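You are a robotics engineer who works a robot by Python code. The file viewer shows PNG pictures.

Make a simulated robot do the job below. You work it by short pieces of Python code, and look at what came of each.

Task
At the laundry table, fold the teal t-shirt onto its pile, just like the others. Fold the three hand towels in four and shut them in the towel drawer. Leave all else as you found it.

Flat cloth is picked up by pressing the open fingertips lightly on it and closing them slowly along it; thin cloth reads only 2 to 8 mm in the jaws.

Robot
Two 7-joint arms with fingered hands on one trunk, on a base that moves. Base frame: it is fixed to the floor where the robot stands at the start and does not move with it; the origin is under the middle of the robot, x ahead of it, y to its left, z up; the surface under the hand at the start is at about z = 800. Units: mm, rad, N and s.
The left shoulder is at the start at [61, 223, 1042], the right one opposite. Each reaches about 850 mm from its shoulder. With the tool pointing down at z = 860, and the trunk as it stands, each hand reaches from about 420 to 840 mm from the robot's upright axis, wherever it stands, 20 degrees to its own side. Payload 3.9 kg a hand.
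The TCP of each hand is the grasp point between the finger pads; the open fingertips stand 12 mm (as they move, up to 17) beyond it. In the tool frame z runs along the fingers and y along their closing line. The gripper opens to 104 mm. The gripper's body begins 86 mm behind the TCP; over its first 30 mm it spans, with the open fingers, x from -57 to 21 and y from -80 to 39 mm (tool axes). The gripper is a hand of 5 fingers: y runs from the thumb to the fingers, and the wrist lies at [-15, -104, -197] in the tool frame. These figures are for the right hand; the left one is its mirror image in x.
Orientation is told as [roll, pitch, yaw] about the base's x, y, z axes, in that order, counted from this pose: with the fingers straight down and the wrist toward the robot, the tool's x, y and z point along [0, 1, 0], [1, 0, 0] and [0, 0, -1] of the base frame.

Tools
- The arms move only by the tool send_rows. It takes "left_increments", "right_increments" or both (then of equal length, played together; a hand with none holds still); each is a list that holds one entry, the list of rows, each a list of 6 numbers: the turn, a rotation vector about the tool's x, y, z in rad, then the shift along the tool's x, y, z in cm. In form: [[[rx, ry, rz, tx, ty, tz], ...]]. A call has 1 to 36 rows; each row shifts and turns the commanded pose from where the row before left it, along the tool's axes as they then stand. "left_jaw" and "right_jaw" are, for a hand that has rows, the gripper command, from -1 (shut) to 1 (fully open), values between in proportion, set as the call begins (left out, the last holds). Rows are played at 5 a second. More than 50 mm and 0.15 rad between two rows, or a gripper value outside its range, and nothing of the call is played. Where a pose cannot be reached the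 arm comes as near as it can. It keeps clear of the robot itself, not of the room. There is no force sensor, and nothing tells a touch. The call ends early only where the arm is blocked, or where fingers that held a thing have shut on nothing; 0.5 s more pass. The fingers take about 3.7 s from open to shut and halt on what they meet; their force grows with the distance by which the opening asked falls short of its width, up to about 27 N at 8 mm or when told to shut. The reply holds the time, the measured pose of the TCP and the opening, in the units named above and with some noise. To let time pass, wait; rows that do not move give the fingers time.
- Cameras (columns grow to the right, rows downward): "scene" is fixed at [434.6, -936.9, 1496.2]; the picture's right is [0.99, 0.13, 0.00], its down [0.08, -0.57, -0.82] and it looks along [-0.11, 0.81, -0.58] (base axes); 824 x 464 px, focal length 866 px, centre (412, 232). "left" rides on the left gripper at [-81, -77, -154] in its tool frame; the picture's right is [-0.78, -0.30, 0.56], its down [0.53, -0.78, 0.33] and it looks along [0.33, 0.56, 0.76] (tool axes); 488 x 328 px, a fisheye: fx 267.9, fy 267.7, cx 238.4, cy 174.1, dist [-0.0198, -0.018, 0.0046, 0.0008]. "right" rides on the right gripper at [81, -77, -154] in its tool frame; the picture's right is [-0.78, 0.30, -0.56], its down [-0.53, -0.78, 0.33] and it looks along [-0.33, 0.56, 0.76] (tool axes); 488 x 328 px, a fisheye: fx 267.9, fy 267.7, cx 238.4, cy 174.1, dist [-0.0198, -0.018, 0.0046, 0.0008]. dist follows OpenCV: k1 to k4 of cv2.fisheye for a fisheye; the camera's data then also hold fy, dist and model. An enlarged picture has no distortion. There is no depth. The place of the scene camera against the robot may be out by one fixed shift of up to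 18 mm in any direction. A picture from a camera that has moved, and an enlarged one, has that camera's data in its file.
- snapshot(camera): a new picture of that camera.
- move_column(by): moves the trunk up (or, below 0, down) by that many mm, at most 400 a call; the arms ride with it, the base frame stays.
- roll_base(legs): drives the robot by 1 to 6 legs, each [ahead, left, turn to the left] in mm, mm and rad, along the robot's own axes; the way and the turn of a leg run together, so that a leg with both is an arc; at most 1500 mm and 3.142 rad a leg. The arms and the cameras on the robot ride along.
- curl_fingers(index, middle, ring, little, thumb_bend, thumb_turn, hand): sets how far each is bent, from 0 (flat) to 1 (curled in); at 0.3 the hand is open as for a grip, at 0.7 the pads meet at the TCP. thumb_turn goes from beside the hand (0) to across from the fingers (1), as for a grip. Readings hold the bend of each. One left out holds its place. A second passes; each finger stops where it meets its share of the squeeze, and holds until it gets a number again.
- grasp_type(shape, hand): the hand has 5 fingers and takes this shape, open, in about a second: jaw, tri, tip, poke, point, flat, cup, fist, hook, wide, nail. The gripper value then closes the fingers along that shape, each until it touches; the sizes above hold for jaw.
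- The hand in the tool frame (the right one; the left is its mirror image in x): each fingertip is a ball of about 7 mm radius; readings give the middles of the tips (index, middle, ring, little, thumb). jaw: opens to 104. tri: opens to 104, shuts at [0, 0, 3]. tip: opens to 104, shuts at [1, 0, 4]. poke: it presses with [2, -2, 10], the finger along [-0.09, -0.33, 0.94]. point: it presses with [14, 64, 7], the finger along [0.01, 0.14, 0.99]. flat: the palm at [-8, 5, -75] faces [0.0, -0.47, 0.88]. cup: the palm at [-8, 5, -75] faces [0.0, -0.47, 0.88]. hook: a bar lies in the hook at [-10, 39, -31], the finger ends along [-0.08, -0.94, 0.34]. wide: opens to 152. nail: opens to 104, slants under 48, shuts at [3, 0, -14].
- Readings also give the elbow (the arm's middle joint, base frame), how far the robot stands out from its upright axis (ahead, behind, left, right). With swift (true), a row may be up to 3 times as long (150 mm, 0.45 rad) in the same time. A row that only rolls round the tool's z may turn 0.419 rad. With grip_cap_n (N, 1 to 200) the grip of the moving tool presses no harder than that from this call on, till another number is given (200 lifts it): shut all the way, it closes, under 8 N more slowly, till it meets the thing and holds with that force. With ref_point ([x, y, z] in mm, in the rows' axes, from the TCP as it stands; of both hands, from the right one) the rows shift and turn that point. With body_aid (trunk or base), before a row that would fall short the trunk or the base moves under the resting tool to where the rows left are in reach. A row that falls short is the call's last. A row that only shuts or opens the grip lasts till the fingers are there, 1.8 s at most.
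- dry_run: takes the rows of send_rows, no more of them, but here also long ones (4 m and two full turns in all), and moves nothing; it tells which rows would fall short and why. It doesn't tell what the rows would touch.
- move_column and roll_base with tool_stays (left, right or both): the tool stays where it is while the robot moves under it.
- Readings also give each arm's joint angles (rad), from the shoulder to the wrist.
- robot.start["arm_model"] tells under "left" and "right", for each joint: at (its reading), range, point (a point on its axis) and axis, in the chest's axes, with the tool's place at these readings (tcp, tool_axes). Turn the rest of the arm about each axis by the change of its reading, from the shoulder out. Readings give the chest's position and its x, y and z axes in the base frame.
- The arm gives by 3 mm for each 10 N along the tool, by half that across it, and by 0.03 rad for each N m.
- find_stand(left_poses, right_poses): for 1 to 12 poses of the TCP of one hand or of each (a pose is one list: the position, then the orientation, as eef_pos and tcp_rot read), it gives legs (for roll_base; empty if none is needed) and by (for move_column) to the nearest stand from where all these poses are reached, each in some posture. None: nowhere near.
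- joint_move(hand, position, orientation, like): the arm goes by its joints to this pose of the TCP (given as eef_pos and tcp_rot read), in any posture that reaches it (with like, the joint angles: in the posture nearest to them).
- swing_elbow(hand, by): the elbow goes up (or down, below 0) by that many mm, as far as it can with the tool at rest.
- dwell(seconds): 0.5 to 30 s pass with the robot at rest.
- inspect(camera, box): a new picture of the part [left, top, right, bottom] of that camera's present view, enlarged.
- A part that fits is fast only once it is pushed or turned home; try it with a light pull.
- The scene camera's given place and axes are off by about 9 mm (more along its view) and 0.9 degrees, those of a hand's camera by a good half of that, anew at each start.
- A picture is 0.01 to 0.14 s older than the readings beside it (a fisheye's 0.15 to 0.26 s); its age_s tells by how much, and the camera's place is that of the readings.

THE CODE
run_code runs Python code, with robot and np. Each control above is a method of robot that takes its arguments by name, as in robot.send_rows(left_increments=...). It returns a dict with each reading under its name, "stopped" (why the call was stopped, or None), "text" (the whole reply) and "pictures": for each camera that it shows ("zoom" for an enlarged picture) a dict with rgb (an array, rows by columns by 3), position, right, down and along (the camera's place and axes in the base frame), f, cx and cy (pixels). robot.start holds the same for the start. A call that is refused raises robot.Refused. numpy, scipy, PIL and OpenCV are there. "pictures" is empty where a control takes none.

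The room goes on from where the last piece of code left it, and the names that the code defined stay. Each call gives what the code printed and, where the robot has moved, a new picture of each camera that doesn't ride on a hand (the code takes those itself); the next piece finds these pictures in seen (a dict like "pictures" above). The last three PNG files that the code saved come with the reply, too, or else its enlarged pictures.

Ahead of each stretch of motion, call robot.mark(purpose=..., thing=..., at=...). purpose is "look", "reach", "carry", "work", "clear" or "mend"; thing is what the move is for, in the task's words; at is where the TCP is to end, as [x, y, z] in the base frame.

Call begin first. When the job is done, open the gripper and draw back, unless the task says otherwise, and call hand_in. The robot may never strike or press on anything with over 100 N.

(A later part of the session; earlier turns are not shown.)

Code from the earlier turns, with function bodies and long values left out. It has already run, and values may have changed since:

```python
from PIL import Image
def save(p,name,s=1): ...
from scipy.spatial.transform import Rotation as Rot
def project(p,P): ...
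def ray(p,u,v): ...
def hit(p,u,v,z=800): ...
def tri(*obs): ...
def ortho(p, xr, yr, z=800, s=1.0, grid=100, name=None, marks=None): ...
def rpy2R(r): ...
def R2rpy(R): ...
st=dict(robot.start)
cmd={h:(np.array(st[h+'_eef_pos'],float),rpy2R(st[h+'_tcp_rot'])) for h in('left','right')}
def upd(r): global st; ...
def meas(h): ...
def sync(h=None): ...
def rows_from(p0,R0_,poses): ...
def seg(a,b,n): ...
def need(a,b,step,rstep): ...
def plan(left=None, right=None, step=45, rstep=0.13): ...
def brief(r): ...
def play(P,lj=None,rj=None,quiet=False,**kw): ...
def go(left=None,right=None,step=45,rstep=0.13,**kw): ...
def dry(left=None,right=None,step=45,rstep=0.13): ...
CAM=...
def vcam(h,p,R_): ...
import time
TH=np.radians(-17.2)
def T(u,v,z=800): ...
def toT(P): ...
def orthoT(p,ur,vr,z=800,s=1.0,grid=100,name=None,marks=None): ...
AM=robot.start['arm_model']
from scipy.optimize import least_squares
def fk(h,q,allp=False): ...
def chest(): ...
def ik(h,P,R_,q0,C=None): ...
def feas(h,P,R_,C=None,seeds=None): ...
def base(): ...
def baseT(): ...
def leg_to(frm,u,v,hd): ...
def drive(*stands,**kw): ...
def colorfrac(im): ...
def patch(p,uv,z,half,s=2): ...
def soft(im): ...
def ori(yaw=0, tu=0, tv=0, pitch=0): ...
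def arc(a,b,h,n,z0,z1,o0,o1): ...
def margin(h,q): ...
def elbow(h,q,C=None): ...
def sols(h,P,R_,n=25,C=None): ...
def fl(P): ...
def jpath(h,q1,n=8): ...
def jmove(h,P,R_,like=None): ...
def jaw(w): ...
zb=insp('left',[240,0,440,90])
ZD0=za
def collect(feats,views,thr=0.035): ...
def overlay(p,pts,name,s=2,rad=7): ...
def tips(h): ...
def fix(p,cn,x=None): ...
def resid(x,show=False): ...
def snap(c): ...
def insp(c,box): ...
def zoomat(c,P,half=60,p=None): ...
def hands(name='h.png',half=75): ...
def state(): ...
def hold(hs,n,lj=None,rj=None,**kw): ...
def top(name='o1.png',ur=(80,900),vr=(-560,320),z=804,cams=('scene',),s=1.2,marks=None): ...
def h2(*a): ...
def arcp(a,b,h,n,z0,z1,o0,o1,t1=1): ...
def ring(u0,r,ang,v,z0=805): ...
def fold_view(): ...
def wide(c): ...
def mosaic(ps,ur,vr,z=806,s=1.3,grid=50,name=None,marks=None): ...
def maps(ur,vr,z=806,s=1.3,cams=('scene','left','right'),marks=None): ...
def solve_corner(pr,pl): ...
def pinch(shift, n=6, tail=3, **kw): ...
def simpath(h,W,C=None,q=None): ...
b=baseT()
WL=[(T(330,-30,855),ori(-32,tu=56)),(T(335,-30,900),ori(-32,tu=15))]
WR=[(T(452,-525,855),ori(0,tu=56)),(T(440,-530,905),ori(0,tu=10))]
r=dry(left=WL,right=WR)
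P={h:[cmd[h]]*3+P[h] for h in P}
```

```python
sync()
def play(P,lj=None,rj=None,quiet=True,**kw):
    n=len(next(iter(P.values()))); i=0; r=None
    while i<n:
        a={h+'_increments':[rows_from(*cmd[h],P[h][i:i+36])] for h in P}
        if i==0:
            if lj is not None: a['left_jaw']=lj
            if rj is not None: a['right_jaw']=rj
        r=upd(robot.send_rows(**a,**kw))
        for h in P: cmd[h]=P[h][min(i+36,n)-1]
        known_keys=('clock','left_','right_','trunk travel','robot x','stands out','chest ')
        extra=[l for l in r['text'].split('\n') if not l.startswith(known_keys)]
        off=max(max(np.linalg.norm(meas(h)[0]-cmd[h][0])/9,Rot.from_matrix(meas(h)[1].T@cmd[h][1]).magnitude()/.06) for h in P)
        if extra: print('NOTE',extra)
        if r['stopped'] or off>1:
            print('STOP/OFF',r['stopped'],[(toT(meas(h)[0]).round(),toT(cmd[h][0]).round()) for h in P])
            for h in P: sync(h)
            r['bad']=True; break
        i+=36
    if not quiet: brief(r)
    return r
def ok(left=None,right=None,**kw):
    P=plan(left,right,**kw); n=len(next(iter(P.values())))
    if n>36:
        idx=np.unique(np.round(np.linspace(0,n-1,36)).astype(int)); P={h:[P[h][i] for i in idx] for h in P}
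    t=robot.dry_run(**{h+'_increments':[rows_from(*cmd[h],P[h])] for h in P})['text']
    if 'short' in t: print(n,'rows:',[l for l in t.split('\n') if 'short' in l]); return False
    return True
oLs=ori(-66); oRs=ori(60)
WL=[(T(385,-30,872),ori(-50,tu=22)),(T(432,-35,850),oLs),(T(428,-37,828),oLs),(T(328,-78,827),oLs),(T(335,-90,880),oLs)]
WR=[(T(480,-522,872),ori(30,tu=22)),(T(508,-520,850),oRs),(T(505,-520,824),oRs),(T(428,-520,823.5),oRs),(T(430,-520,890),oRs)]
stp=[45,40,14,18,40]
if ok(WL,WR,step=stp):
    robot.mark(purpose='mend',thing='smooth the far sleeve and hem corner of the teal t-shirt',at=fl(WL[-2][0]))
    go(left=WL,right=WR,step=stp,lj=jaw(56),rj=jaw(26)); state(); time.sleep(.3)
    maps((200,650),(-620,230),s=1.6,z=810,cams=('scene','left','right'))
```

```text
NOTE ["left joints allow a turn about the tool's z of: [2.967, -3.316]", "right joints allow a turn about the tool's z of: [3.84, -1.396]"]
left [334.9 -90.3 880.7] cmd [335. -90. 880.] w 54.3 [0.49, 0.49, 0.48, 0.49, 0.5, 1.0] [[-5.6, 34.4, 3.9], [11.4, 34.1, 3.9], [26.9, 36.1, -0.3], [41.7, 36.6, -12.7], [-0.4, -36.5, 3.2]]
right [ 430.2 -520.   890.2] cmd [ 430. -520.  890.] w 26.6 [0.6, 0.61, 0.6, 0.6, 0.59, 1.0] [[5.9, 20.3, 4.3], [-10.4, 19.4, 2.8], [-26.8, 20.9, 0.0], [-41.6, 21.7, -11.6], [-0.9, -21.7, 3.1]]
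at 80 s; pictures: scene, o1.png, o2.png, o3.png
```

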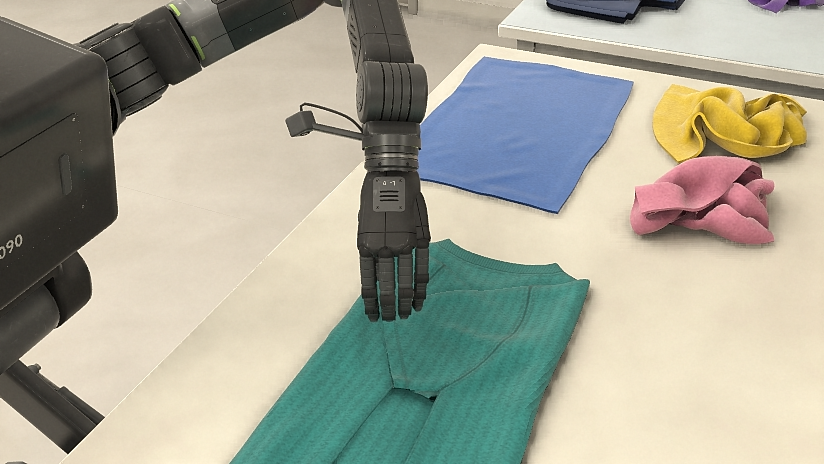

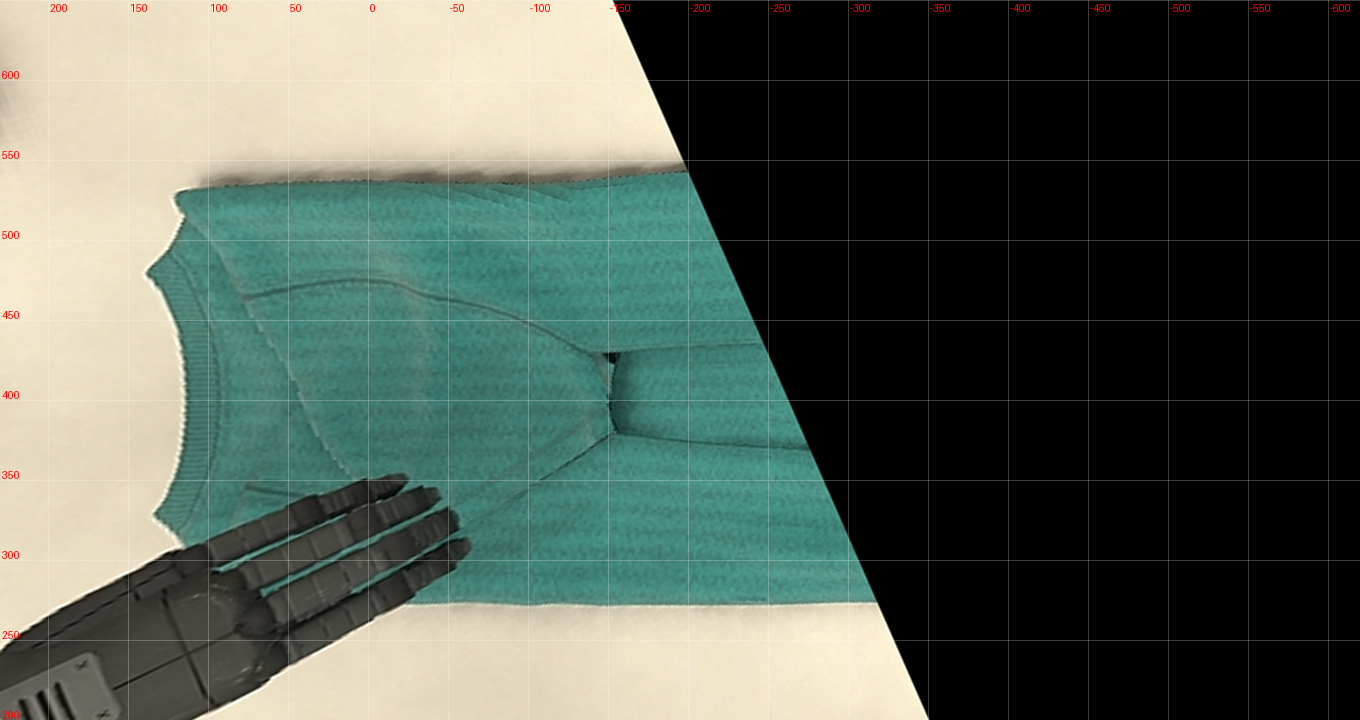

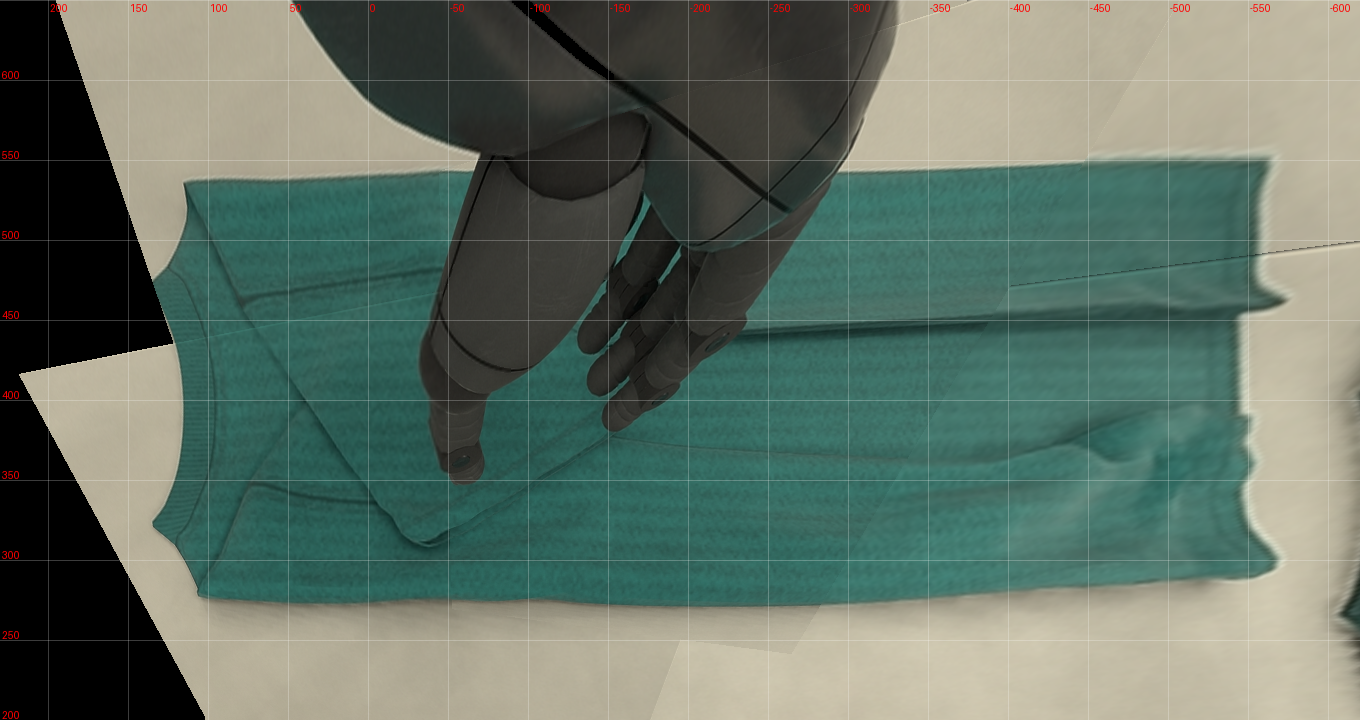

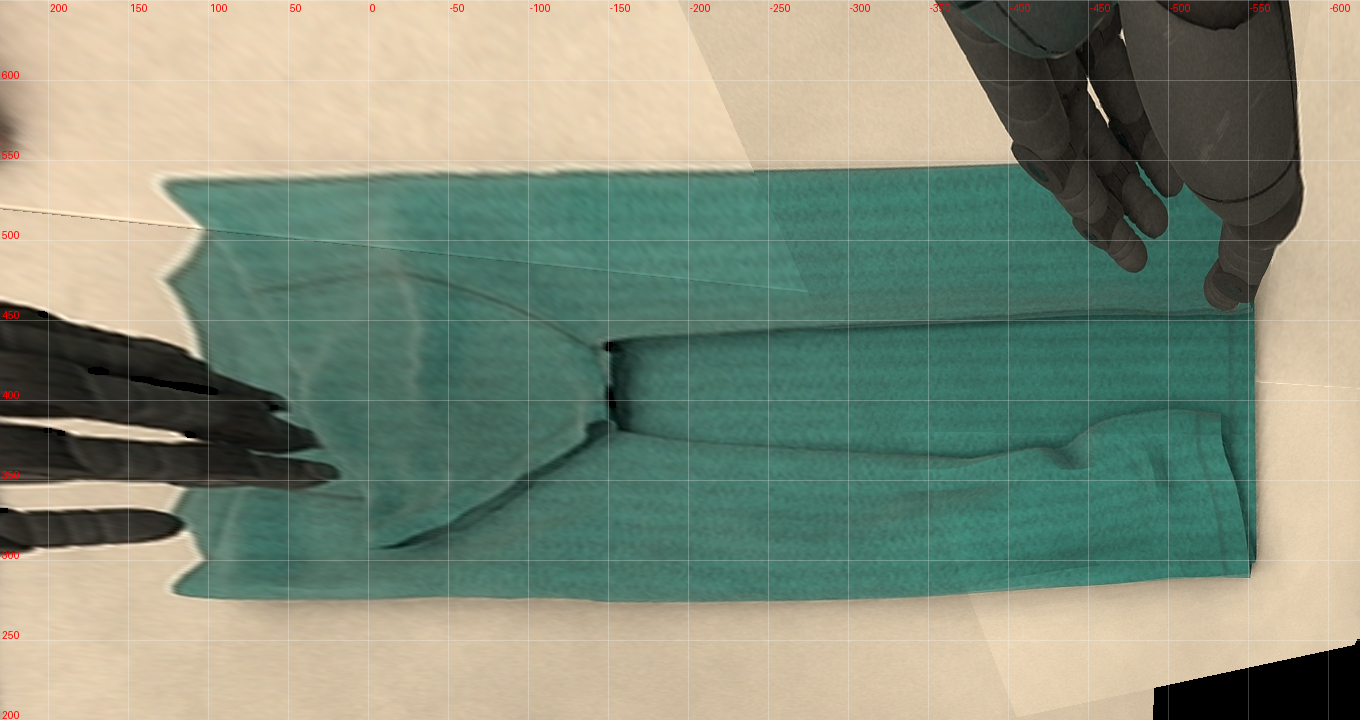

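```python
Zleg=fix(zb,'left'); ZD=fix(ZD0,'left')
print('leg foot',toT(hit(Zleg,*h2(218,692),0)).round(),'blue frame foot',toT(hit(Zleg,*h2(385,260),0)).round(), toT(hit(Zleg,*h2(447,228),0)).round())
for z_ in (30,100):
    print(z_,[ (toT(hit(ZD,*h2(*p),z_))[:2]-[-167.5,-234]).round().tolist() for p in((325,120),(345,175),(440,245),(525,258),(640,238),(730,190),(772,120))])
print('drawer front low corner',[toT(hit(ZD,*h2(406,575),z_)).round() for z_ in(600,640,680)])
print('handle end',[toT(hit(ZD,*h2(535,858),z_)).round() for z_ in(660,700,740)])
I=orthoT(Zleg,(-900,400),(-2200,-200),z=0,s=0.6,name='o1.png')
```

```text
leg foot [  158. -1028.     0.] blue frame foot [ -359. -1820.     0.] [ -453. -1782.     0.]
30 [[268.0, -131.0], [268.0, 19.0], [148.0, 206.0], [35.0, 252.0], [-116.0, 247.0], [-239.0, 197.0], [-329.0, 106.0]]
100 [[264.0, -100.0], [264.0, 39.0], [153.0, 214.0], [47.0, 256.0], [-93.0, 251.0], [-208.0, 205.0], [-291.0, 120.0]]
drawer front low corner [array([127., 254., 600.]), array([120., 238., 640.]), array([113., 222., 680.])]
handle end [array([ 95., 329., 660.]), array([ 91., 303., 700.]), array([ 87., 276., 740.])]
at 80 s; pictures: o1.png
```

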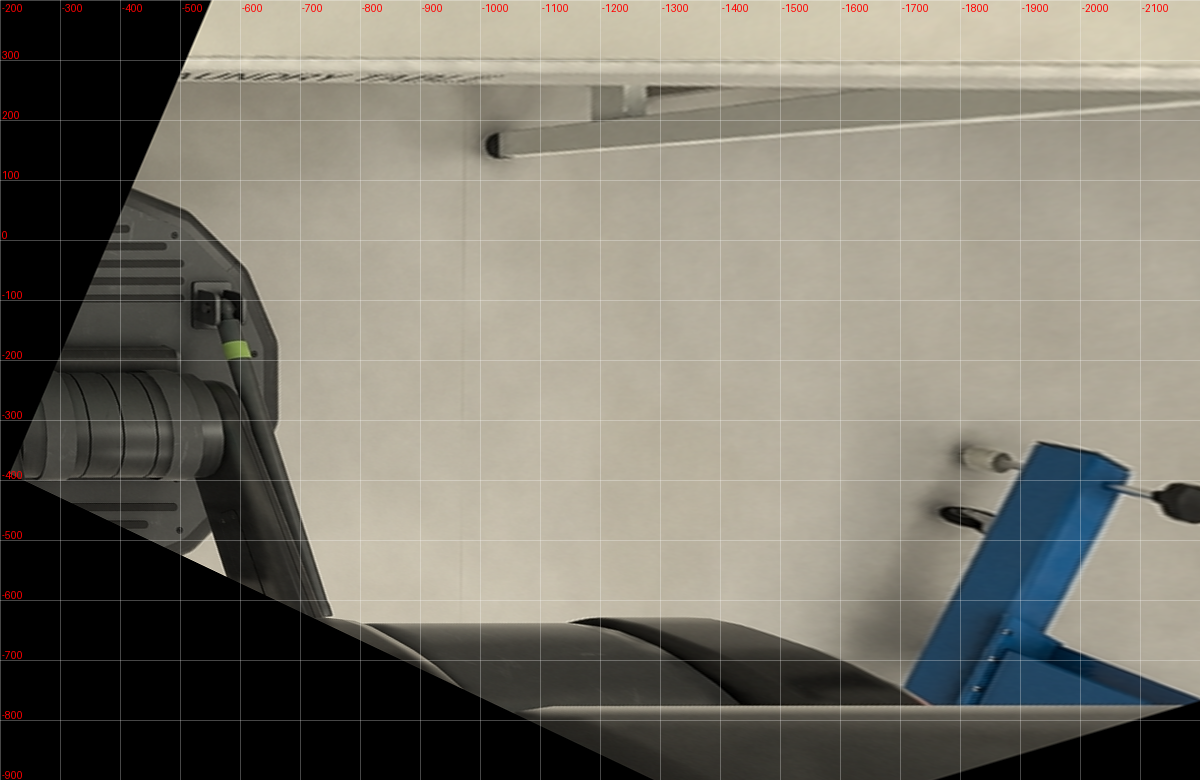

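```python
def chest_at(u,v,hd,dz=0):
    a=TH+np.radians(hd); Rz_=Rot.from_euler('z',a).as_matrix()
    return T(u,v,1048.7+dz)+Rz_@np.array([22,0,0]), Rz_@Rot.from_euler('y',0.179).as_matrix()
QS=[np.array([1.7,1.0,-1.6,1.8,1.6,-1.1,0.0]),np.array([1.7,0.7,-1.4,1.6,0.3,-1.0,1.3])]
def segd(a,b,c,d):
    t=np.linspace(0,1,8)[:,None]; A=a+(b-a)*t; B=c+(d-c)*t; return np.linalg.norm(A[:,None]-B[None],axis=-1).min()
def ikm(h,P,R_,C,q0=None):
    # IK that prefers an elbow near shoulder height and joints off their ends
    cp,cR=C; Pc=cR.T@(np.asarray(P)-cp); Rc=cR.T@R_; rg=np.array(AM[h]['range']); best=None
    for s in ([q0] if q0 is not None else QS[:1]):
        s=np.clip(s,rg[:,0]+.03,rg[:,1]-.03)
        def f(q):
            p,r,pts=fk(h,q,True); m=np.minimum(q-rg[:,0],rg[:,1]-q)
            return np.r_[(p-Pc)/100,Rot.from_matrix(r@Rc.T).as_rotvec()*2,np.maximum(0,.35-m)*.1,((cp+cR@pts[3])[2]-cp[2]-10)/6000]
        o=least_squares(f,s,bounds=(rg[:,0]+.01,rg[:,1]-.01),max_nfev=25,ftol=1e-4,xtol=1e-4)
        if best is None or o.cost<best.cost: best=o
    return best.x,np.linalg.norm(best.fun[:3])*100+np.linalg.norm(best.fun[3:6])*100
def evalst(stand,pl,pr,show=True):
    C=chest_at(*stand); cp,cR=C; out=[]; ch={}
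    for h,(P,R_) in(('left',pl),('right',pr)):
        q,e=ikm(h,P,R_,C); pts=[cp+cR@a for a in fk(h,q,True)[2]]; m=margin(h,q)
        ch[h]=[pts[1],pts[3],pts[5],P,P+R_@CAM[h]['pos']]; out.append('%s e%.0f m%.2f(j%d) q4 %.2f elb%s'%(h[0],e,m.min(),m.argmin()+1,q[3],toT(pts[3]).round().astype(int).tolist()))
    S_=[(0,1),(1,2),(2,3),(2,4)]
    d=min(segd(ch['left'][i],ch['left'][j],ch['right'][k],ch['right'][l]) for i,j in S_ for k,l in S_)
    if show: print(stand,*out,'gap %.0f'%d)
print('hem pick')
for s in((-100,-750,30),(-80,-780,40),(-120,-700,25)):
    evalst(s,(T(322,-525,813),ori(80)),(T(518,-525,813),ori(95)))
print('hem lay, tilted back')
for s in((-60,-150,35),(-40,-100,40),(-60,-50,30)):
    for tv in(-25,-45): evalst(s,(T(310,80,850),ori(80,tv=tv)),(T(505,80,850),ori(95,tv=tv)))
print('collar pick')
for s in((-60,-150,35),(-100,-200,30)):
    evalst(s,(T(305,85,820),ori(80)),(T(505,85,820),ori(95)))
print('pile lay')
for s in((-100,-200,-40),(-80,-100,-45),(-100,-300,-35),(-60,-150,-50)):
    evalst(s,(T(432,-700,880),ori(-90,tv=-50)),(T(232,-700,880),ori(-80,tv=-50)))
```

```text
hem pick
(-100, -750, 30) l e0 m0.31(j6) q4 1.63 elb[129, -391, 1118] r e0 m0.75(j5) q4 1.10 elb[390, -887, 1052] gap 56
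(-80, -780, 40) l e0 m0.29(j2) q4 1.58 elb[100, -407, 1102] r e0 m0.75(j3) q4 1.34 elb[436, -908, 1059] gap 56
(-120, -700, 25) l e0 m0.29(j6) q4 1.56 elb[146, -382, 1120] r e0 m0.63(j5) q4 1.00 elb[356, -863, 1056] gap 56
hem lay, tilted back
(-60, -150, 35) l e0 m0.34(j6) q4 1.82 elb[84, 306, 1071] r e0 m0.58(j6) q4 1.13 elb[434, -217, 1059] gap 55
(-60, -150, 35) l e0 m0.61(j6) q4 1.79 elb[43, 340, 1059] r e0 m0.34(j6) q4 0.69 elb[393, -124, 1074] gap 55
(-40, -100, 40) l e0 m0.34(j6) q4 1.82 elb[108, 324, 1076] r e0 m0.60(j6) q4 1.51 elb[476, -228, 1059] gap 55
(-40, -100, 40) l e0 m0.61(j6) q4 1.83 elb[66, 366, 1059] r e0 m0.34(j6) q4 1.24 elb[465, -149, 1074] gap 55
(-60, -50, 30) l e0 m0.33(j6) q4 1.85 elb[154, 349, 1083] r e0 m0.58(j6) q4 1.38 elb[431, -216, 1059] gap 55
(-60, -50, 30) l e0 m0.49(j7) q4 1.90 elb[114, 404, 1059] r e0 m0.34(j6) q4 1.10 elb[420, -136, 1075] gap 55
collar pick
(-60, -150, 35) l e0 m0.30(j6) q4 1.81 elb[133, 229, 1131] r e0 m0.80(j3) q4 1.45 elb[444, -306, 1059] gap 60
(-100, -200, 30) l e0 m0.31(j6) q4 1.75 elb[98, 211, 1119] r e0 m0.73(j2) q4 0.94 elb[380, -280, 1053] gap 60
pile lay
(-100, -200, -40) l e0 m0.73(j3) q4 1.09 elb[390, -197, 1013] r e0 m0.22(j6) q4 1.82 elb[-57, -558, 786] gap 54
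(-80, -100, -45) l e0 m0.50(j2) q4 0.69 elb[362, -205, 1017] r e1 m0.09(j6) q4 1.69 elb[-69, -601, 1010] gap 54
(-100, -300, -35) l e0 m0.66(j3) q4 1.39 elb[402, -199, 1027] r e0 m0.25(j6) q4 1.92 elb[-35, -550, 749] gap 54
(-60, -150, -50) l e0 m0.66(j7) q4 1.25 elb[441, -181, 960] r e0 m0.12(j6) q4 1.76 elb[-78, -590, 865] gap 54
at 80 s; pictures: none, as the robot has not moved
```

```python
print('hem pick'); 
for s in((-100,-750,30),(-110,-720,28)): evalst(s,(T(318,-525,813),ori(68)),(T(522,-525,813),ori(110)))
print('hem lay')
for s in((-60,-150,30),(-50,-110,30)): evalst(s,(T(305,80,850),ori(68,tv=-42)),(T(508,80,850),ori(110,tv=-42)))
print('collar pick')
for s in((-60,-150,30),(-50,-110,30)): evalst(s,(T(303,85,820),ori(72)),(T(507,85,820),ori(112)))
print('pile: start / end')
for s in((-60,-330,-55),(-60,-330,-70),(-80,-380,-45),(-60,-230,-60),(-60,-100,-65)):
    evalst(s,(T(425,-985,1185),ori(-108,tv=-45)),(T(222,-980,1185),ori(-68,tv=-45)))
    evalst(s,(T(432,-700,882),ori(-108,tv=-50)),(T(230,-695,882),ori(-68,tv=-50)))
print('turn')
for s in((-80,-330,-10),):
    evalst(s,(T(400,-200,1185),ori(-20-10,tu=25)),(T(400,-404,1185),ori(20-10,tu=25)))
```

```text
hem pick
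(-100, -750, 30) l e0 m0.31(j6) q4 1.75 elb[120, -367, 1105] r e0 m0.49(j5) q4 0.87 elb[385, -853, 1054] gap 108
(-110, -720, 28) l e0 m0.31(j6) q4 1.70 elb[131, -363, 1109] r e0 m0.47(j5) q4 0.85 elb[372, -842, 1054] gap 108
hem lay
(-60, -150, 30) l e0 m0.53(j4) q4 1.98 elb[39, 360, 1059] r e12 m0.13(j4) q4 0.16 elb[339, -84, 1053] gap 107
(-50, -110, 30) l e0 m0.47(j4) q4 2.04 elb[71, 387, 1059] r e0 m0.33(j6) q4 0.66 elb[397, -113, 1081] gap 107
collar pick
(-60, -150, 30) l e0 m0.30(j6) q4 1.95 elb[144, 249, 1129] r e0 m0.63(j5) q4 1.15 elb[429, -276, 1059] gap 105
(-50, -110, 30) l e0 m0.29(j6) q4 1.95 elb[171, 255, 1136] r e0 m0.69(j5) q4 1.33 elb[441, -282, 1059] gap 105
pile: start / end
(-60, -330, -55) l e20 m0.11(j4) q4 0.14 elb[316, -518, 1147] r e0 m0.37(j6) q4 1.38 elb[-79, -805, 1088] gap 104
(-60, -330, -55) l e0 m0.59(j3) q4 1.84 elb[483, -204, 1041] r e0 m0.01(j2) q4 1.90 elb[61, -646, 1168] gap 103
(-60, -330, -70) l e0 m0.75(j4) q4 0.79 elb[406, -534, 1092] r e0 m0.29(j2) q4 1.05 elb[-90, -743, 1105] gap 104
(-60, -330, -70) l e0 m0.50(j4) q4 2.01 elb[483, -207, 1049] r e21 m0.01(j6) q4 1.79 elb[-16, -686, 1103] gap 103
(-80, -380, -45) l e29 m0.11(j4) q4 0.14 elb[295, -522, 1146] r e0 m0.20(j6) q4 1.60 elb[-96, -874, 1150] gap 104
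(-80, -380, -45) l e0 m0.32(j5) q4 1.75 elb[423, -190, 939] r e12 m0.01(j6) q4 1.94 elb[90, -666, 1182] gap 103
(-60, -230, -60) l e91 m0.09(j4) q4 0.12 elb[297, -456, 1132] r e0 m0.46(j2) q4 0.86 elb[-64, -676, 1094] gap 104
(-60, -230, -60) l e0 m0.74(j3) q4 1.64 elb[490, -199, 1027] r e0 m0.13(j6) q4 1.80 elb[-81, -616, 847] gap 103
(-60, -100, -65) l e199 m0.09(j4) q4 0.13 elb[277, -361, 1113] r e78 m0.09(j4) q4 0.13 elb[-49, -502, 1134] gap 104
(-60, -100, -65) l e0 m0.68(j3) q4 1.22 elb[465, -200, 1029] r e0 m0.40(j6) q4 1.51 elb[-104, -548, 1035] gap 103
turn
(-80, -330, -10) l e0 m0.32(j6) q4 2.04 elb[247, 97, 1134] r e0 m0.28(j6) q4 1.83 elb[214, -695, 1163] gap 107
at 80 s; pictures: none, as the robot has not moved
```

```python
import re
_play=play
robot.mark(purpose='reach',thing='hem corners of the teal t-shirt',at=fl(T(322,-528,860)))
drive((-100,-750,30)); state()
oL=ori(70); oR=ori(108)
WL=[(T(322,-528,862),oL)]; WR=[(T(520,-528,862),oR)]
if ok(WL,WR):
    go(left=WL,right=WR,lj=jaw(36),rj=jaw(36)); state(); print(st['left_joint angles'],st['right_joint angles'],toT(st['left_elbow']),toT(st['right_elbow'])); time.sleep(.3)
    ims=[np.array(mosaic(wide(c)[::-1],(240,600),(-620,-400),z=808,s=2.6,grid=20)) for c in('left','right')]
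    Image.fromarray(np.hstack(ims)).save('o1.png'); hands(half=110)
```

```text
legs [[-1.0413e+02 -5.3283e+02  5.3000e-01]] -> baseT [-104.1 -751.5   30.1] stopped None
left [ 244.2 -406.1  880. ] cmd [ 244.2 -406.1  880. ] w 54.3 [0.49, 0.49, 0.48, 0.49, 0.5, 1.0] [[-5.6, 34.4, 3.9], [11.4, 34.1, 3.9], [26.9, 36.1, -0.3], [41.7, 36.6, -12.7], [-0.4, -36.5, 3.2]]
right [ 541.  -731.1  890.3] cmd [ 541.  -731.1  890.3] w 26.6 [0.6, 0.61, 0.6, 0.6, 0.59, 1.0] [[5.9, 20.3, 4.3], [-10.4, 19.4, 2.8], [-26.8, 20.9, 0.0], [-41.6, 21.7, -11.6], [-0.9, -21.7, 3.1]]
NOTE ["left joints allow a turn about the tool's z of: [4.712, -1.222]", "right joints allow a turn about the tool's z of: [2.793, -0.349]"]
left [ 322.  -528.6  862.3] cmd [ 322. -528.  862.] w 35.7 [0.56, 0.56, 0.56, 0.56, 0.57, 1.0] [[-5.6, 25.1, 3.7], [10.8, 24.9, 3.9], [26.7, 25.2, 0.7], [42.4, 28.1, -13.1], [-0.3, -25.9, 3.0]]
right [ 520.6 -528.6  861.6] cmd [ 520. -528.  862.] w 35.7 [0.56, 0.57, 0.56, 0.56, 0.56, 1.0] [[5.4, 25.2, 3.2], [-11.2, 25.1, 3.1], [-27.2, 26.4, 1.8], [-42.5, 26.3, -11.9], [0.8, -25.6, 3.2]]
[2.229, -0.005, -1.998, 1.731, 1.524, -1.546, 2.34] [1.876, 0.433, -1.787, 0.937, 2.295, -1.117, -1.019] [ 104.93241415 -399.85270846 1186.        ] [ 385.18429744 -868.95918029 1077.        ]
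at 87 s; pictures: scene, o1.png, h.png
```

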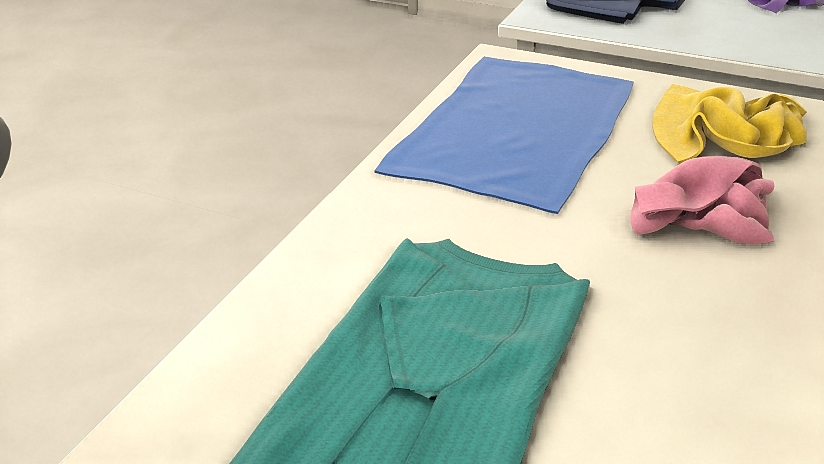

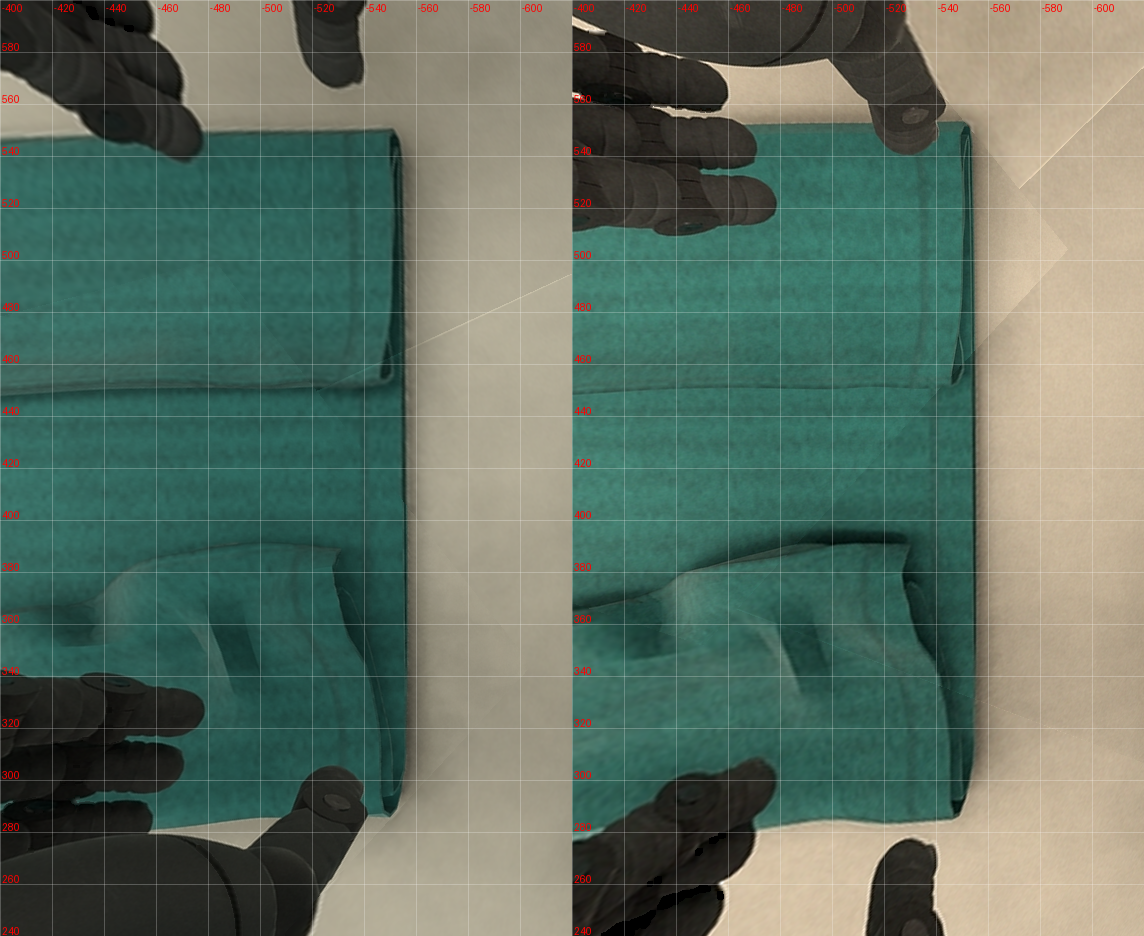

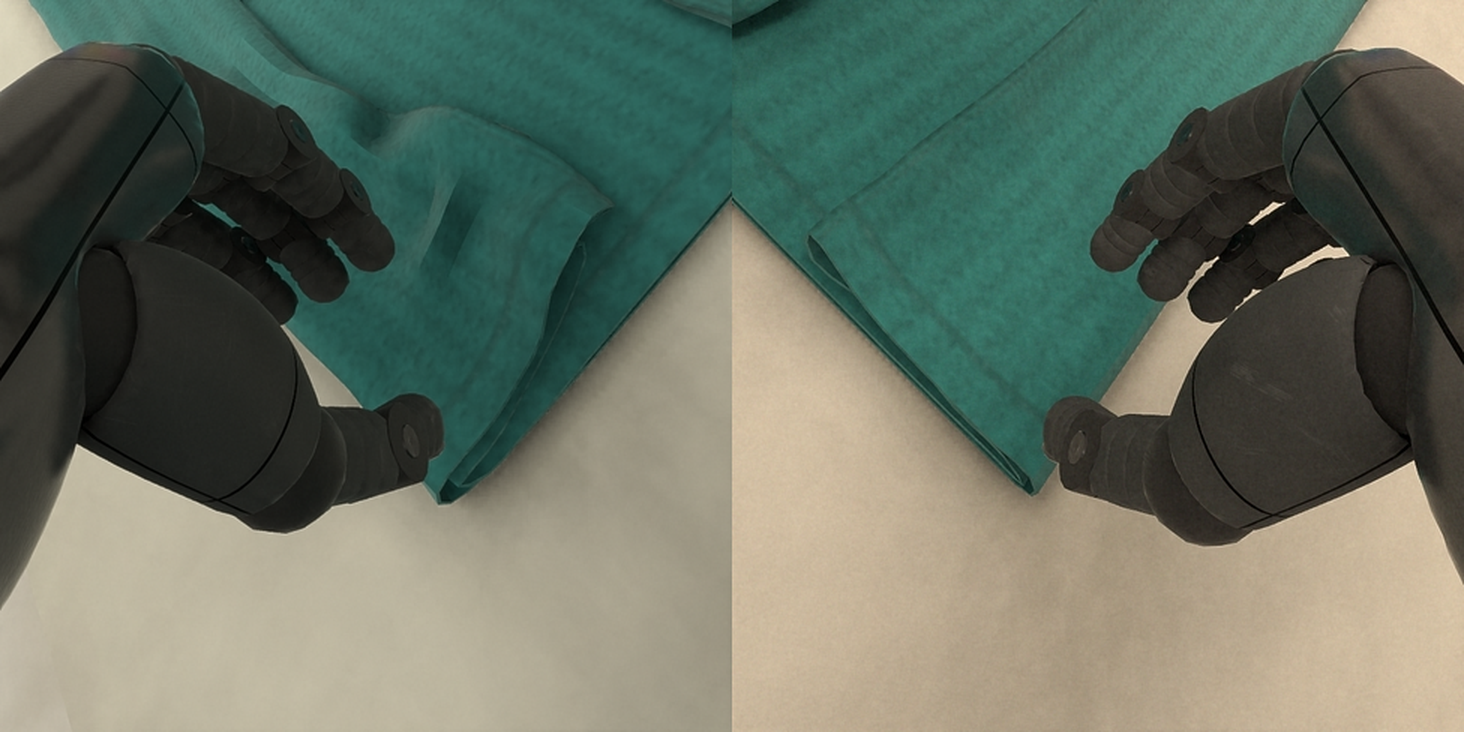

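```python
def play(P,lj=None,rj=None,quiet=True,**kw):
    n=len(next(iter(P.values()))); i=0; r=None
    while i<n:
        a={h+'_increments':[rows_from(*cmd[h],P[h][i:i+36])] for h in P}
        if i==0:
            if lj is not None: a['left_jaw']=lj
            if rj is not None: a['right_jaw']=rj
        r=upd(robot.send_rows(**a,**kw))
        for h in P: cmd[h]=P[h][min(i+36,n)-1]
        extra=[l for l in r['text'].split('\n') if not l.startswith(('clock','left_','right_','trunk travel','robot x','stands out','chest ','left joints allow','right joints allow'))]
        off=max(max(np.linalg.norm(meas(h)[0]-cmd[h][0])/9,Rot.from_matrix(meas(h)[1].T@cmd[h][1]).magnitude()/.06) for h in P)
        if extra: print('NOTE',extra)
        if r['stopped'] or off>1:
            print('STOP/OFF',r['stopped'],[(toT(meas(h)[0]).round(),toT(cmd[h][0]).round()) for h in P])
            for h in P: sync(h)
            r['bad']=True; break
        i+=36
    if not quiet: brief(r)
    return r
def state():
    for h in('left','right'):
        t=np.array(st[h+'_fingertips']); print(h,toT(st[h+'_eef_pos']).round(1).tolist(),'cmd',toT(cmd[h][0]).round(1).tolist(),'w',st[h+'_gripper_width'],'gap i/m',np.linalg.norm(t[0]-t[4]).round(1),np.linalg.norm(t[1]-t[4]).round(1),'elbow',toT(st[h+'_elbow']).round().tolist(),'q',np.round(st[h+'_joint angles'],2).tolist())
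gL=(322,-521.5); gR=(516,-523)
robot.mark(purpose='reach',thing='hem corners of the teal t-shirt',at=fl(T(*gL,813)))
go(left=[(T(*gL,826),oL),(T(*gL,813),oL)],right=[(T(*gR,826),oR),(T(*gR,813),oR)],step=[25,5]); state()
robot.mark(purpose='work',thing='pinch the hem corners of the teal t-shirt',at=fl(T(*gL,813)))
pinch({'left':12,'right':12},n=6,tail=3); state(); hands()
```

```text
left [322.1, -521.6, 815.6] cmd [322.0, -521.5, 813.0] w 36.1 gap i/m 51.3 52.4 elbow [117.0, -390.0, 1148.0] q [2.11, 0.0, -2.02, 1.73, 1.4, -1.54, 2.39]
right [516.7, -523.1, 815.5] cmd [516.0, -523.0, 813.0] w 35.7 gap i/m 51.0 52.9 elbow [387.0, -863.0, 1054.0] q [1.81, 0.42, -1.81, 0.93, 2.3, -1.04, -1.06]
left [326.7, -510.2, 815.7] cmd [326.1, -510.2, 813.0] w 0.0 gap i/m 12.6 14.2 elbow [114.0, -383.0, 1147.0] q [2.1, 0.03, -2.03, 1.72, 1.39, -1.53, 2.36]
right [512.8, -511.4, 816.3] cmd [512.3, -511.6, 813.0] w 0.0 gap i/m 18.2 21.7 elbow [385.0, -853.0, 1053.0] q [1.8, 0.39, -1.8, 0.91, 2.29, -1.04, -1.04]
at 91 s; pictures: scene, h.png
```

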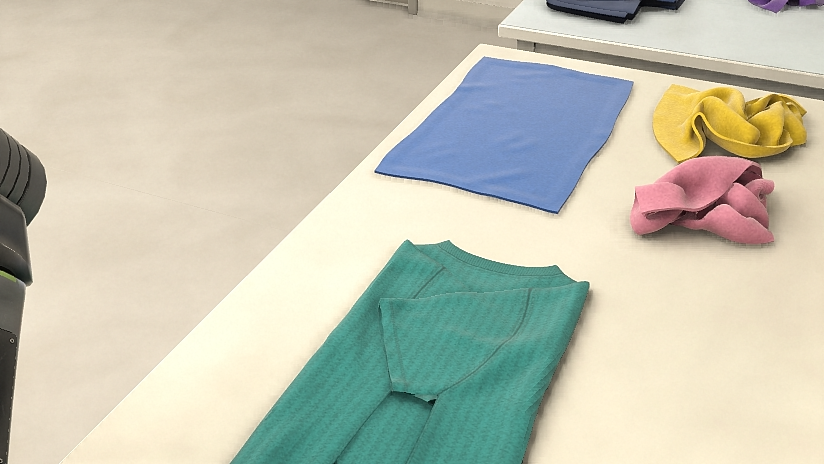

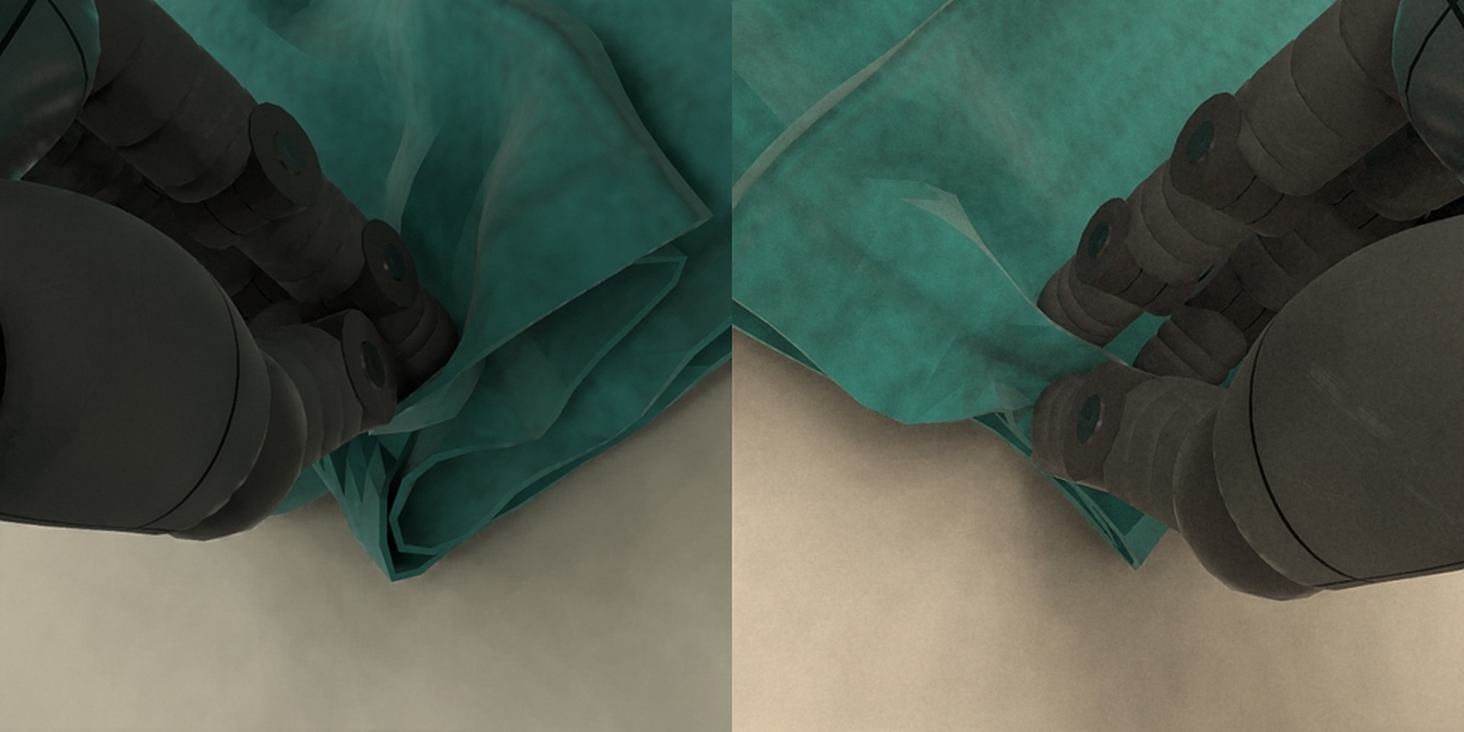

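```python
robot.mark(purpose='work',thing='fold the hem of the teal t-shirt to its collar',at=fl(T(326,-505,840)))
go(left=[(T(326,-506,840),oL)],right=[(T(512,-507,840),oR)],step=14); state(); hands(half=90)
a=zoomat('right',meas('left')[0]-[0,0,10],45); b=zoomat('left',meas('right')[0]-[0,0,10],45)
Image.fromarray(np.hstack([a['rgb'],b['rgb']]).astype('uint8')).resize((1464,732),Image.LANCZOS).save('x.png')
```

```text
left [325.8, -506.3, 841.7] cmd [326.0, -506.0, 840.0] w 0.0 gap i/m 10.2 11.7 elbow [105.0, -378.0, 1161.0] q [2.15, 0.05, -2.0, 1.74, 1.43, -1.56, 2.32]
right [512.6, -507.6, 840.3] cmd [512.0, -507.0, 840.0] w 0.0 gap i/m 17.6 20.6 elbow [384.0, -852.0, 1064.0] q [1.84, 0.38, -1.78, 0.91, 2.28, -1.08, -1.02]
at 92 s; pictures: scene, h.png, x.png
```

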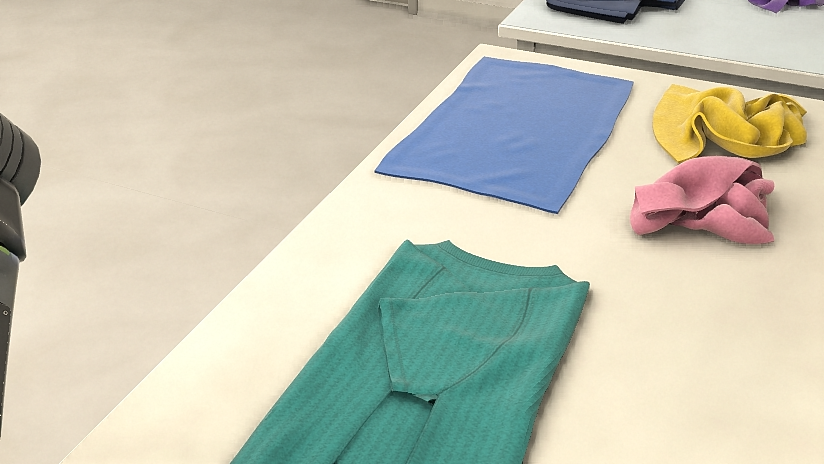

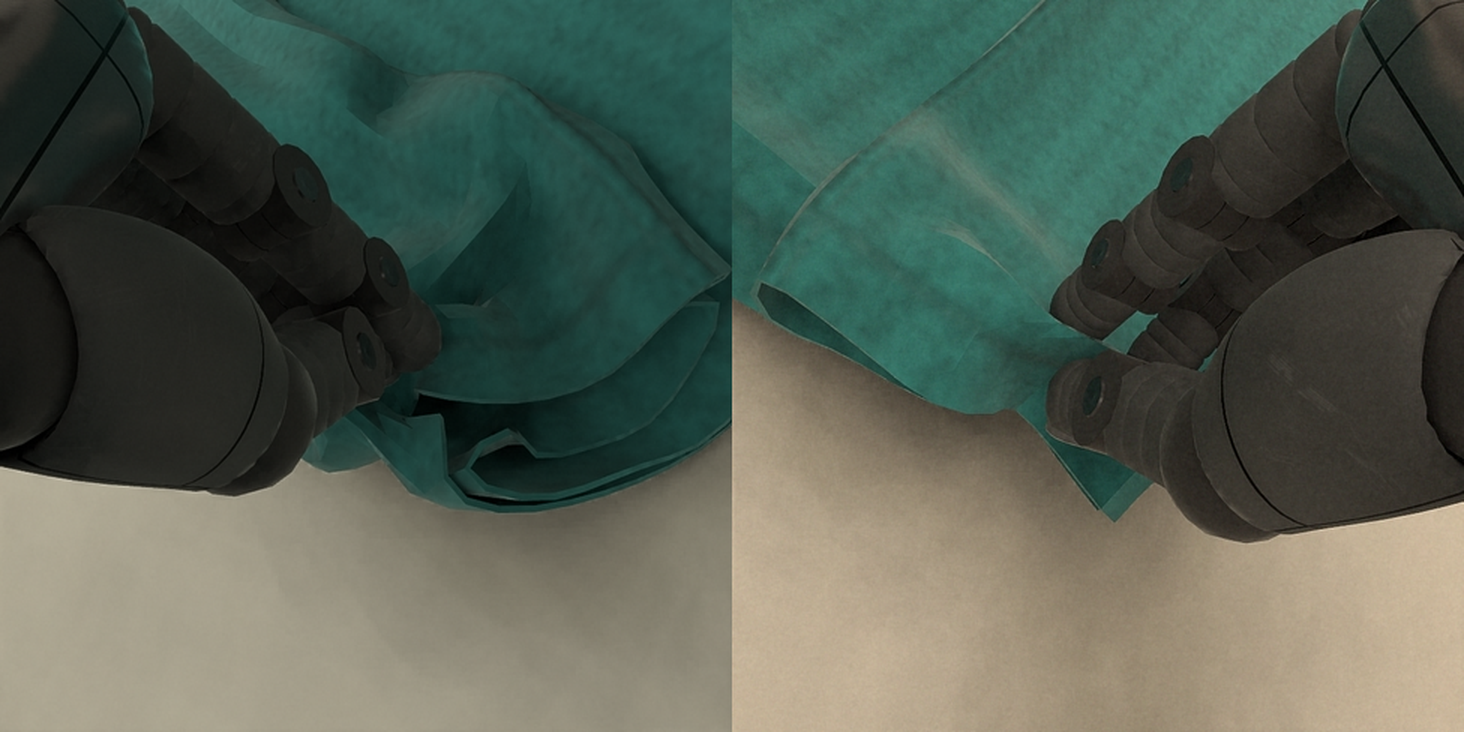

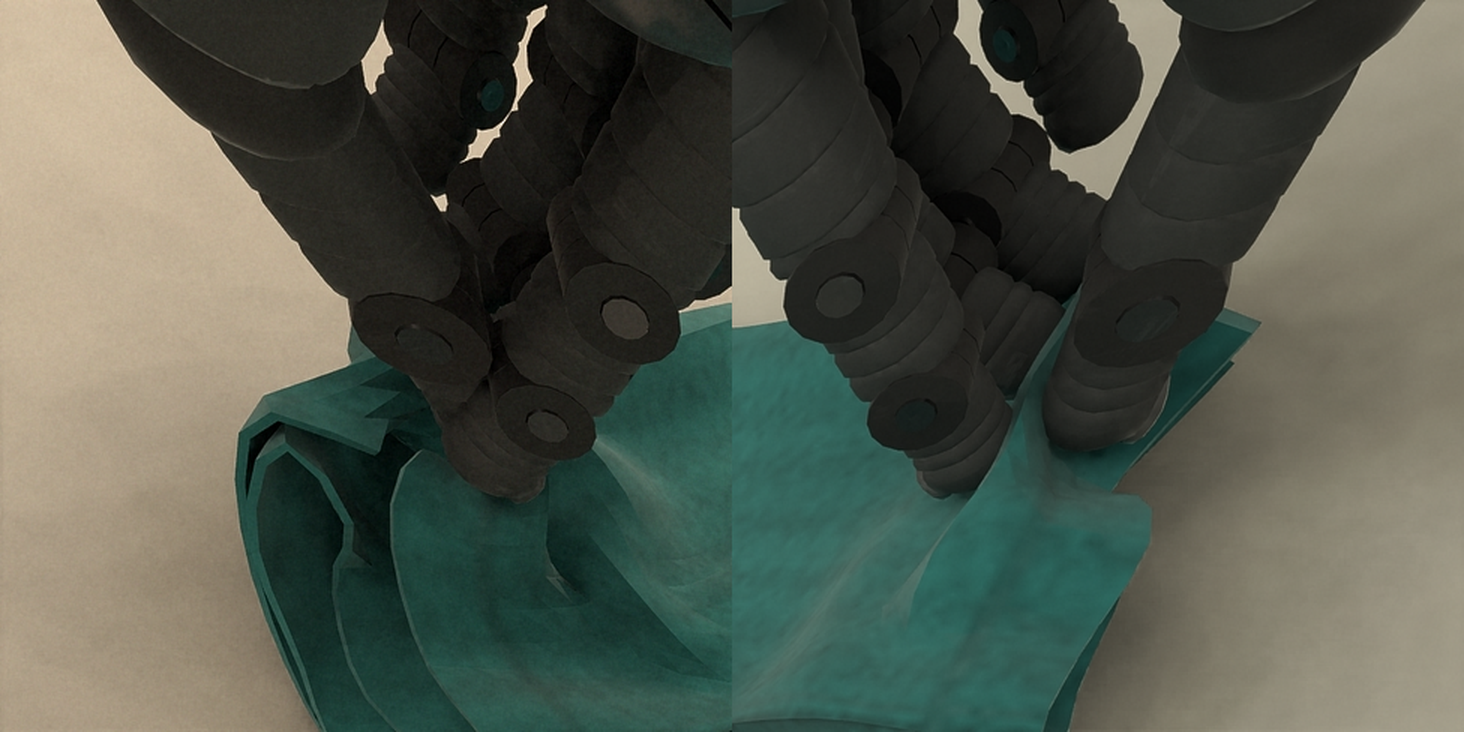

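```python
robot.mark(purpose='mend',thing='grip the near hem corner of the teal t-shirt anew',at=fl(T(322,-520,840)))
go(left=[(T(322,-518,820),oL)],right=[(T(514,-510,824),oR)],step=14)
oL=ori(72,pitch=-4)
P=plan(left=[(T(321,-522,821),oL),(T(321,-521,842),oL)],step=[2,12]); P={'left':[cmd['left']]*3+P['left']}
play(P,lj=jaw(44)); state(); time.sleep(.3)
ims=[np.array(mosaic(wide(c)[::-1],(240,440),(-600,-440),z=808,s=4,grid=20)) for c in('left','right')]
Image.fromarray(np.hstack(ims)).save('o1.png'); hands(half=90)
```

```text
left [320.6, -521.1, 842.8] cmd [321.0, -521.0, 842.0] w 42.9 gap i/m 60.0 60.5 elbow [118.0, -394.0, 1152.0] q [2.11, -0.0, -1.96, 1.74, 1.39, -1.67, 2.41]
right [514.4, -510.5, 824.6] cmd [514.0, -510.0, 824.0] w 0.0 gap i/m 17.6 20.6 elbow [384.0, -852.0, 1055.0] q [1.8, 0.38, -1.78, 0.9, 2.27, -1.07, -1.03]
at 96 s; pictures: scene, o1.png, h.png
```

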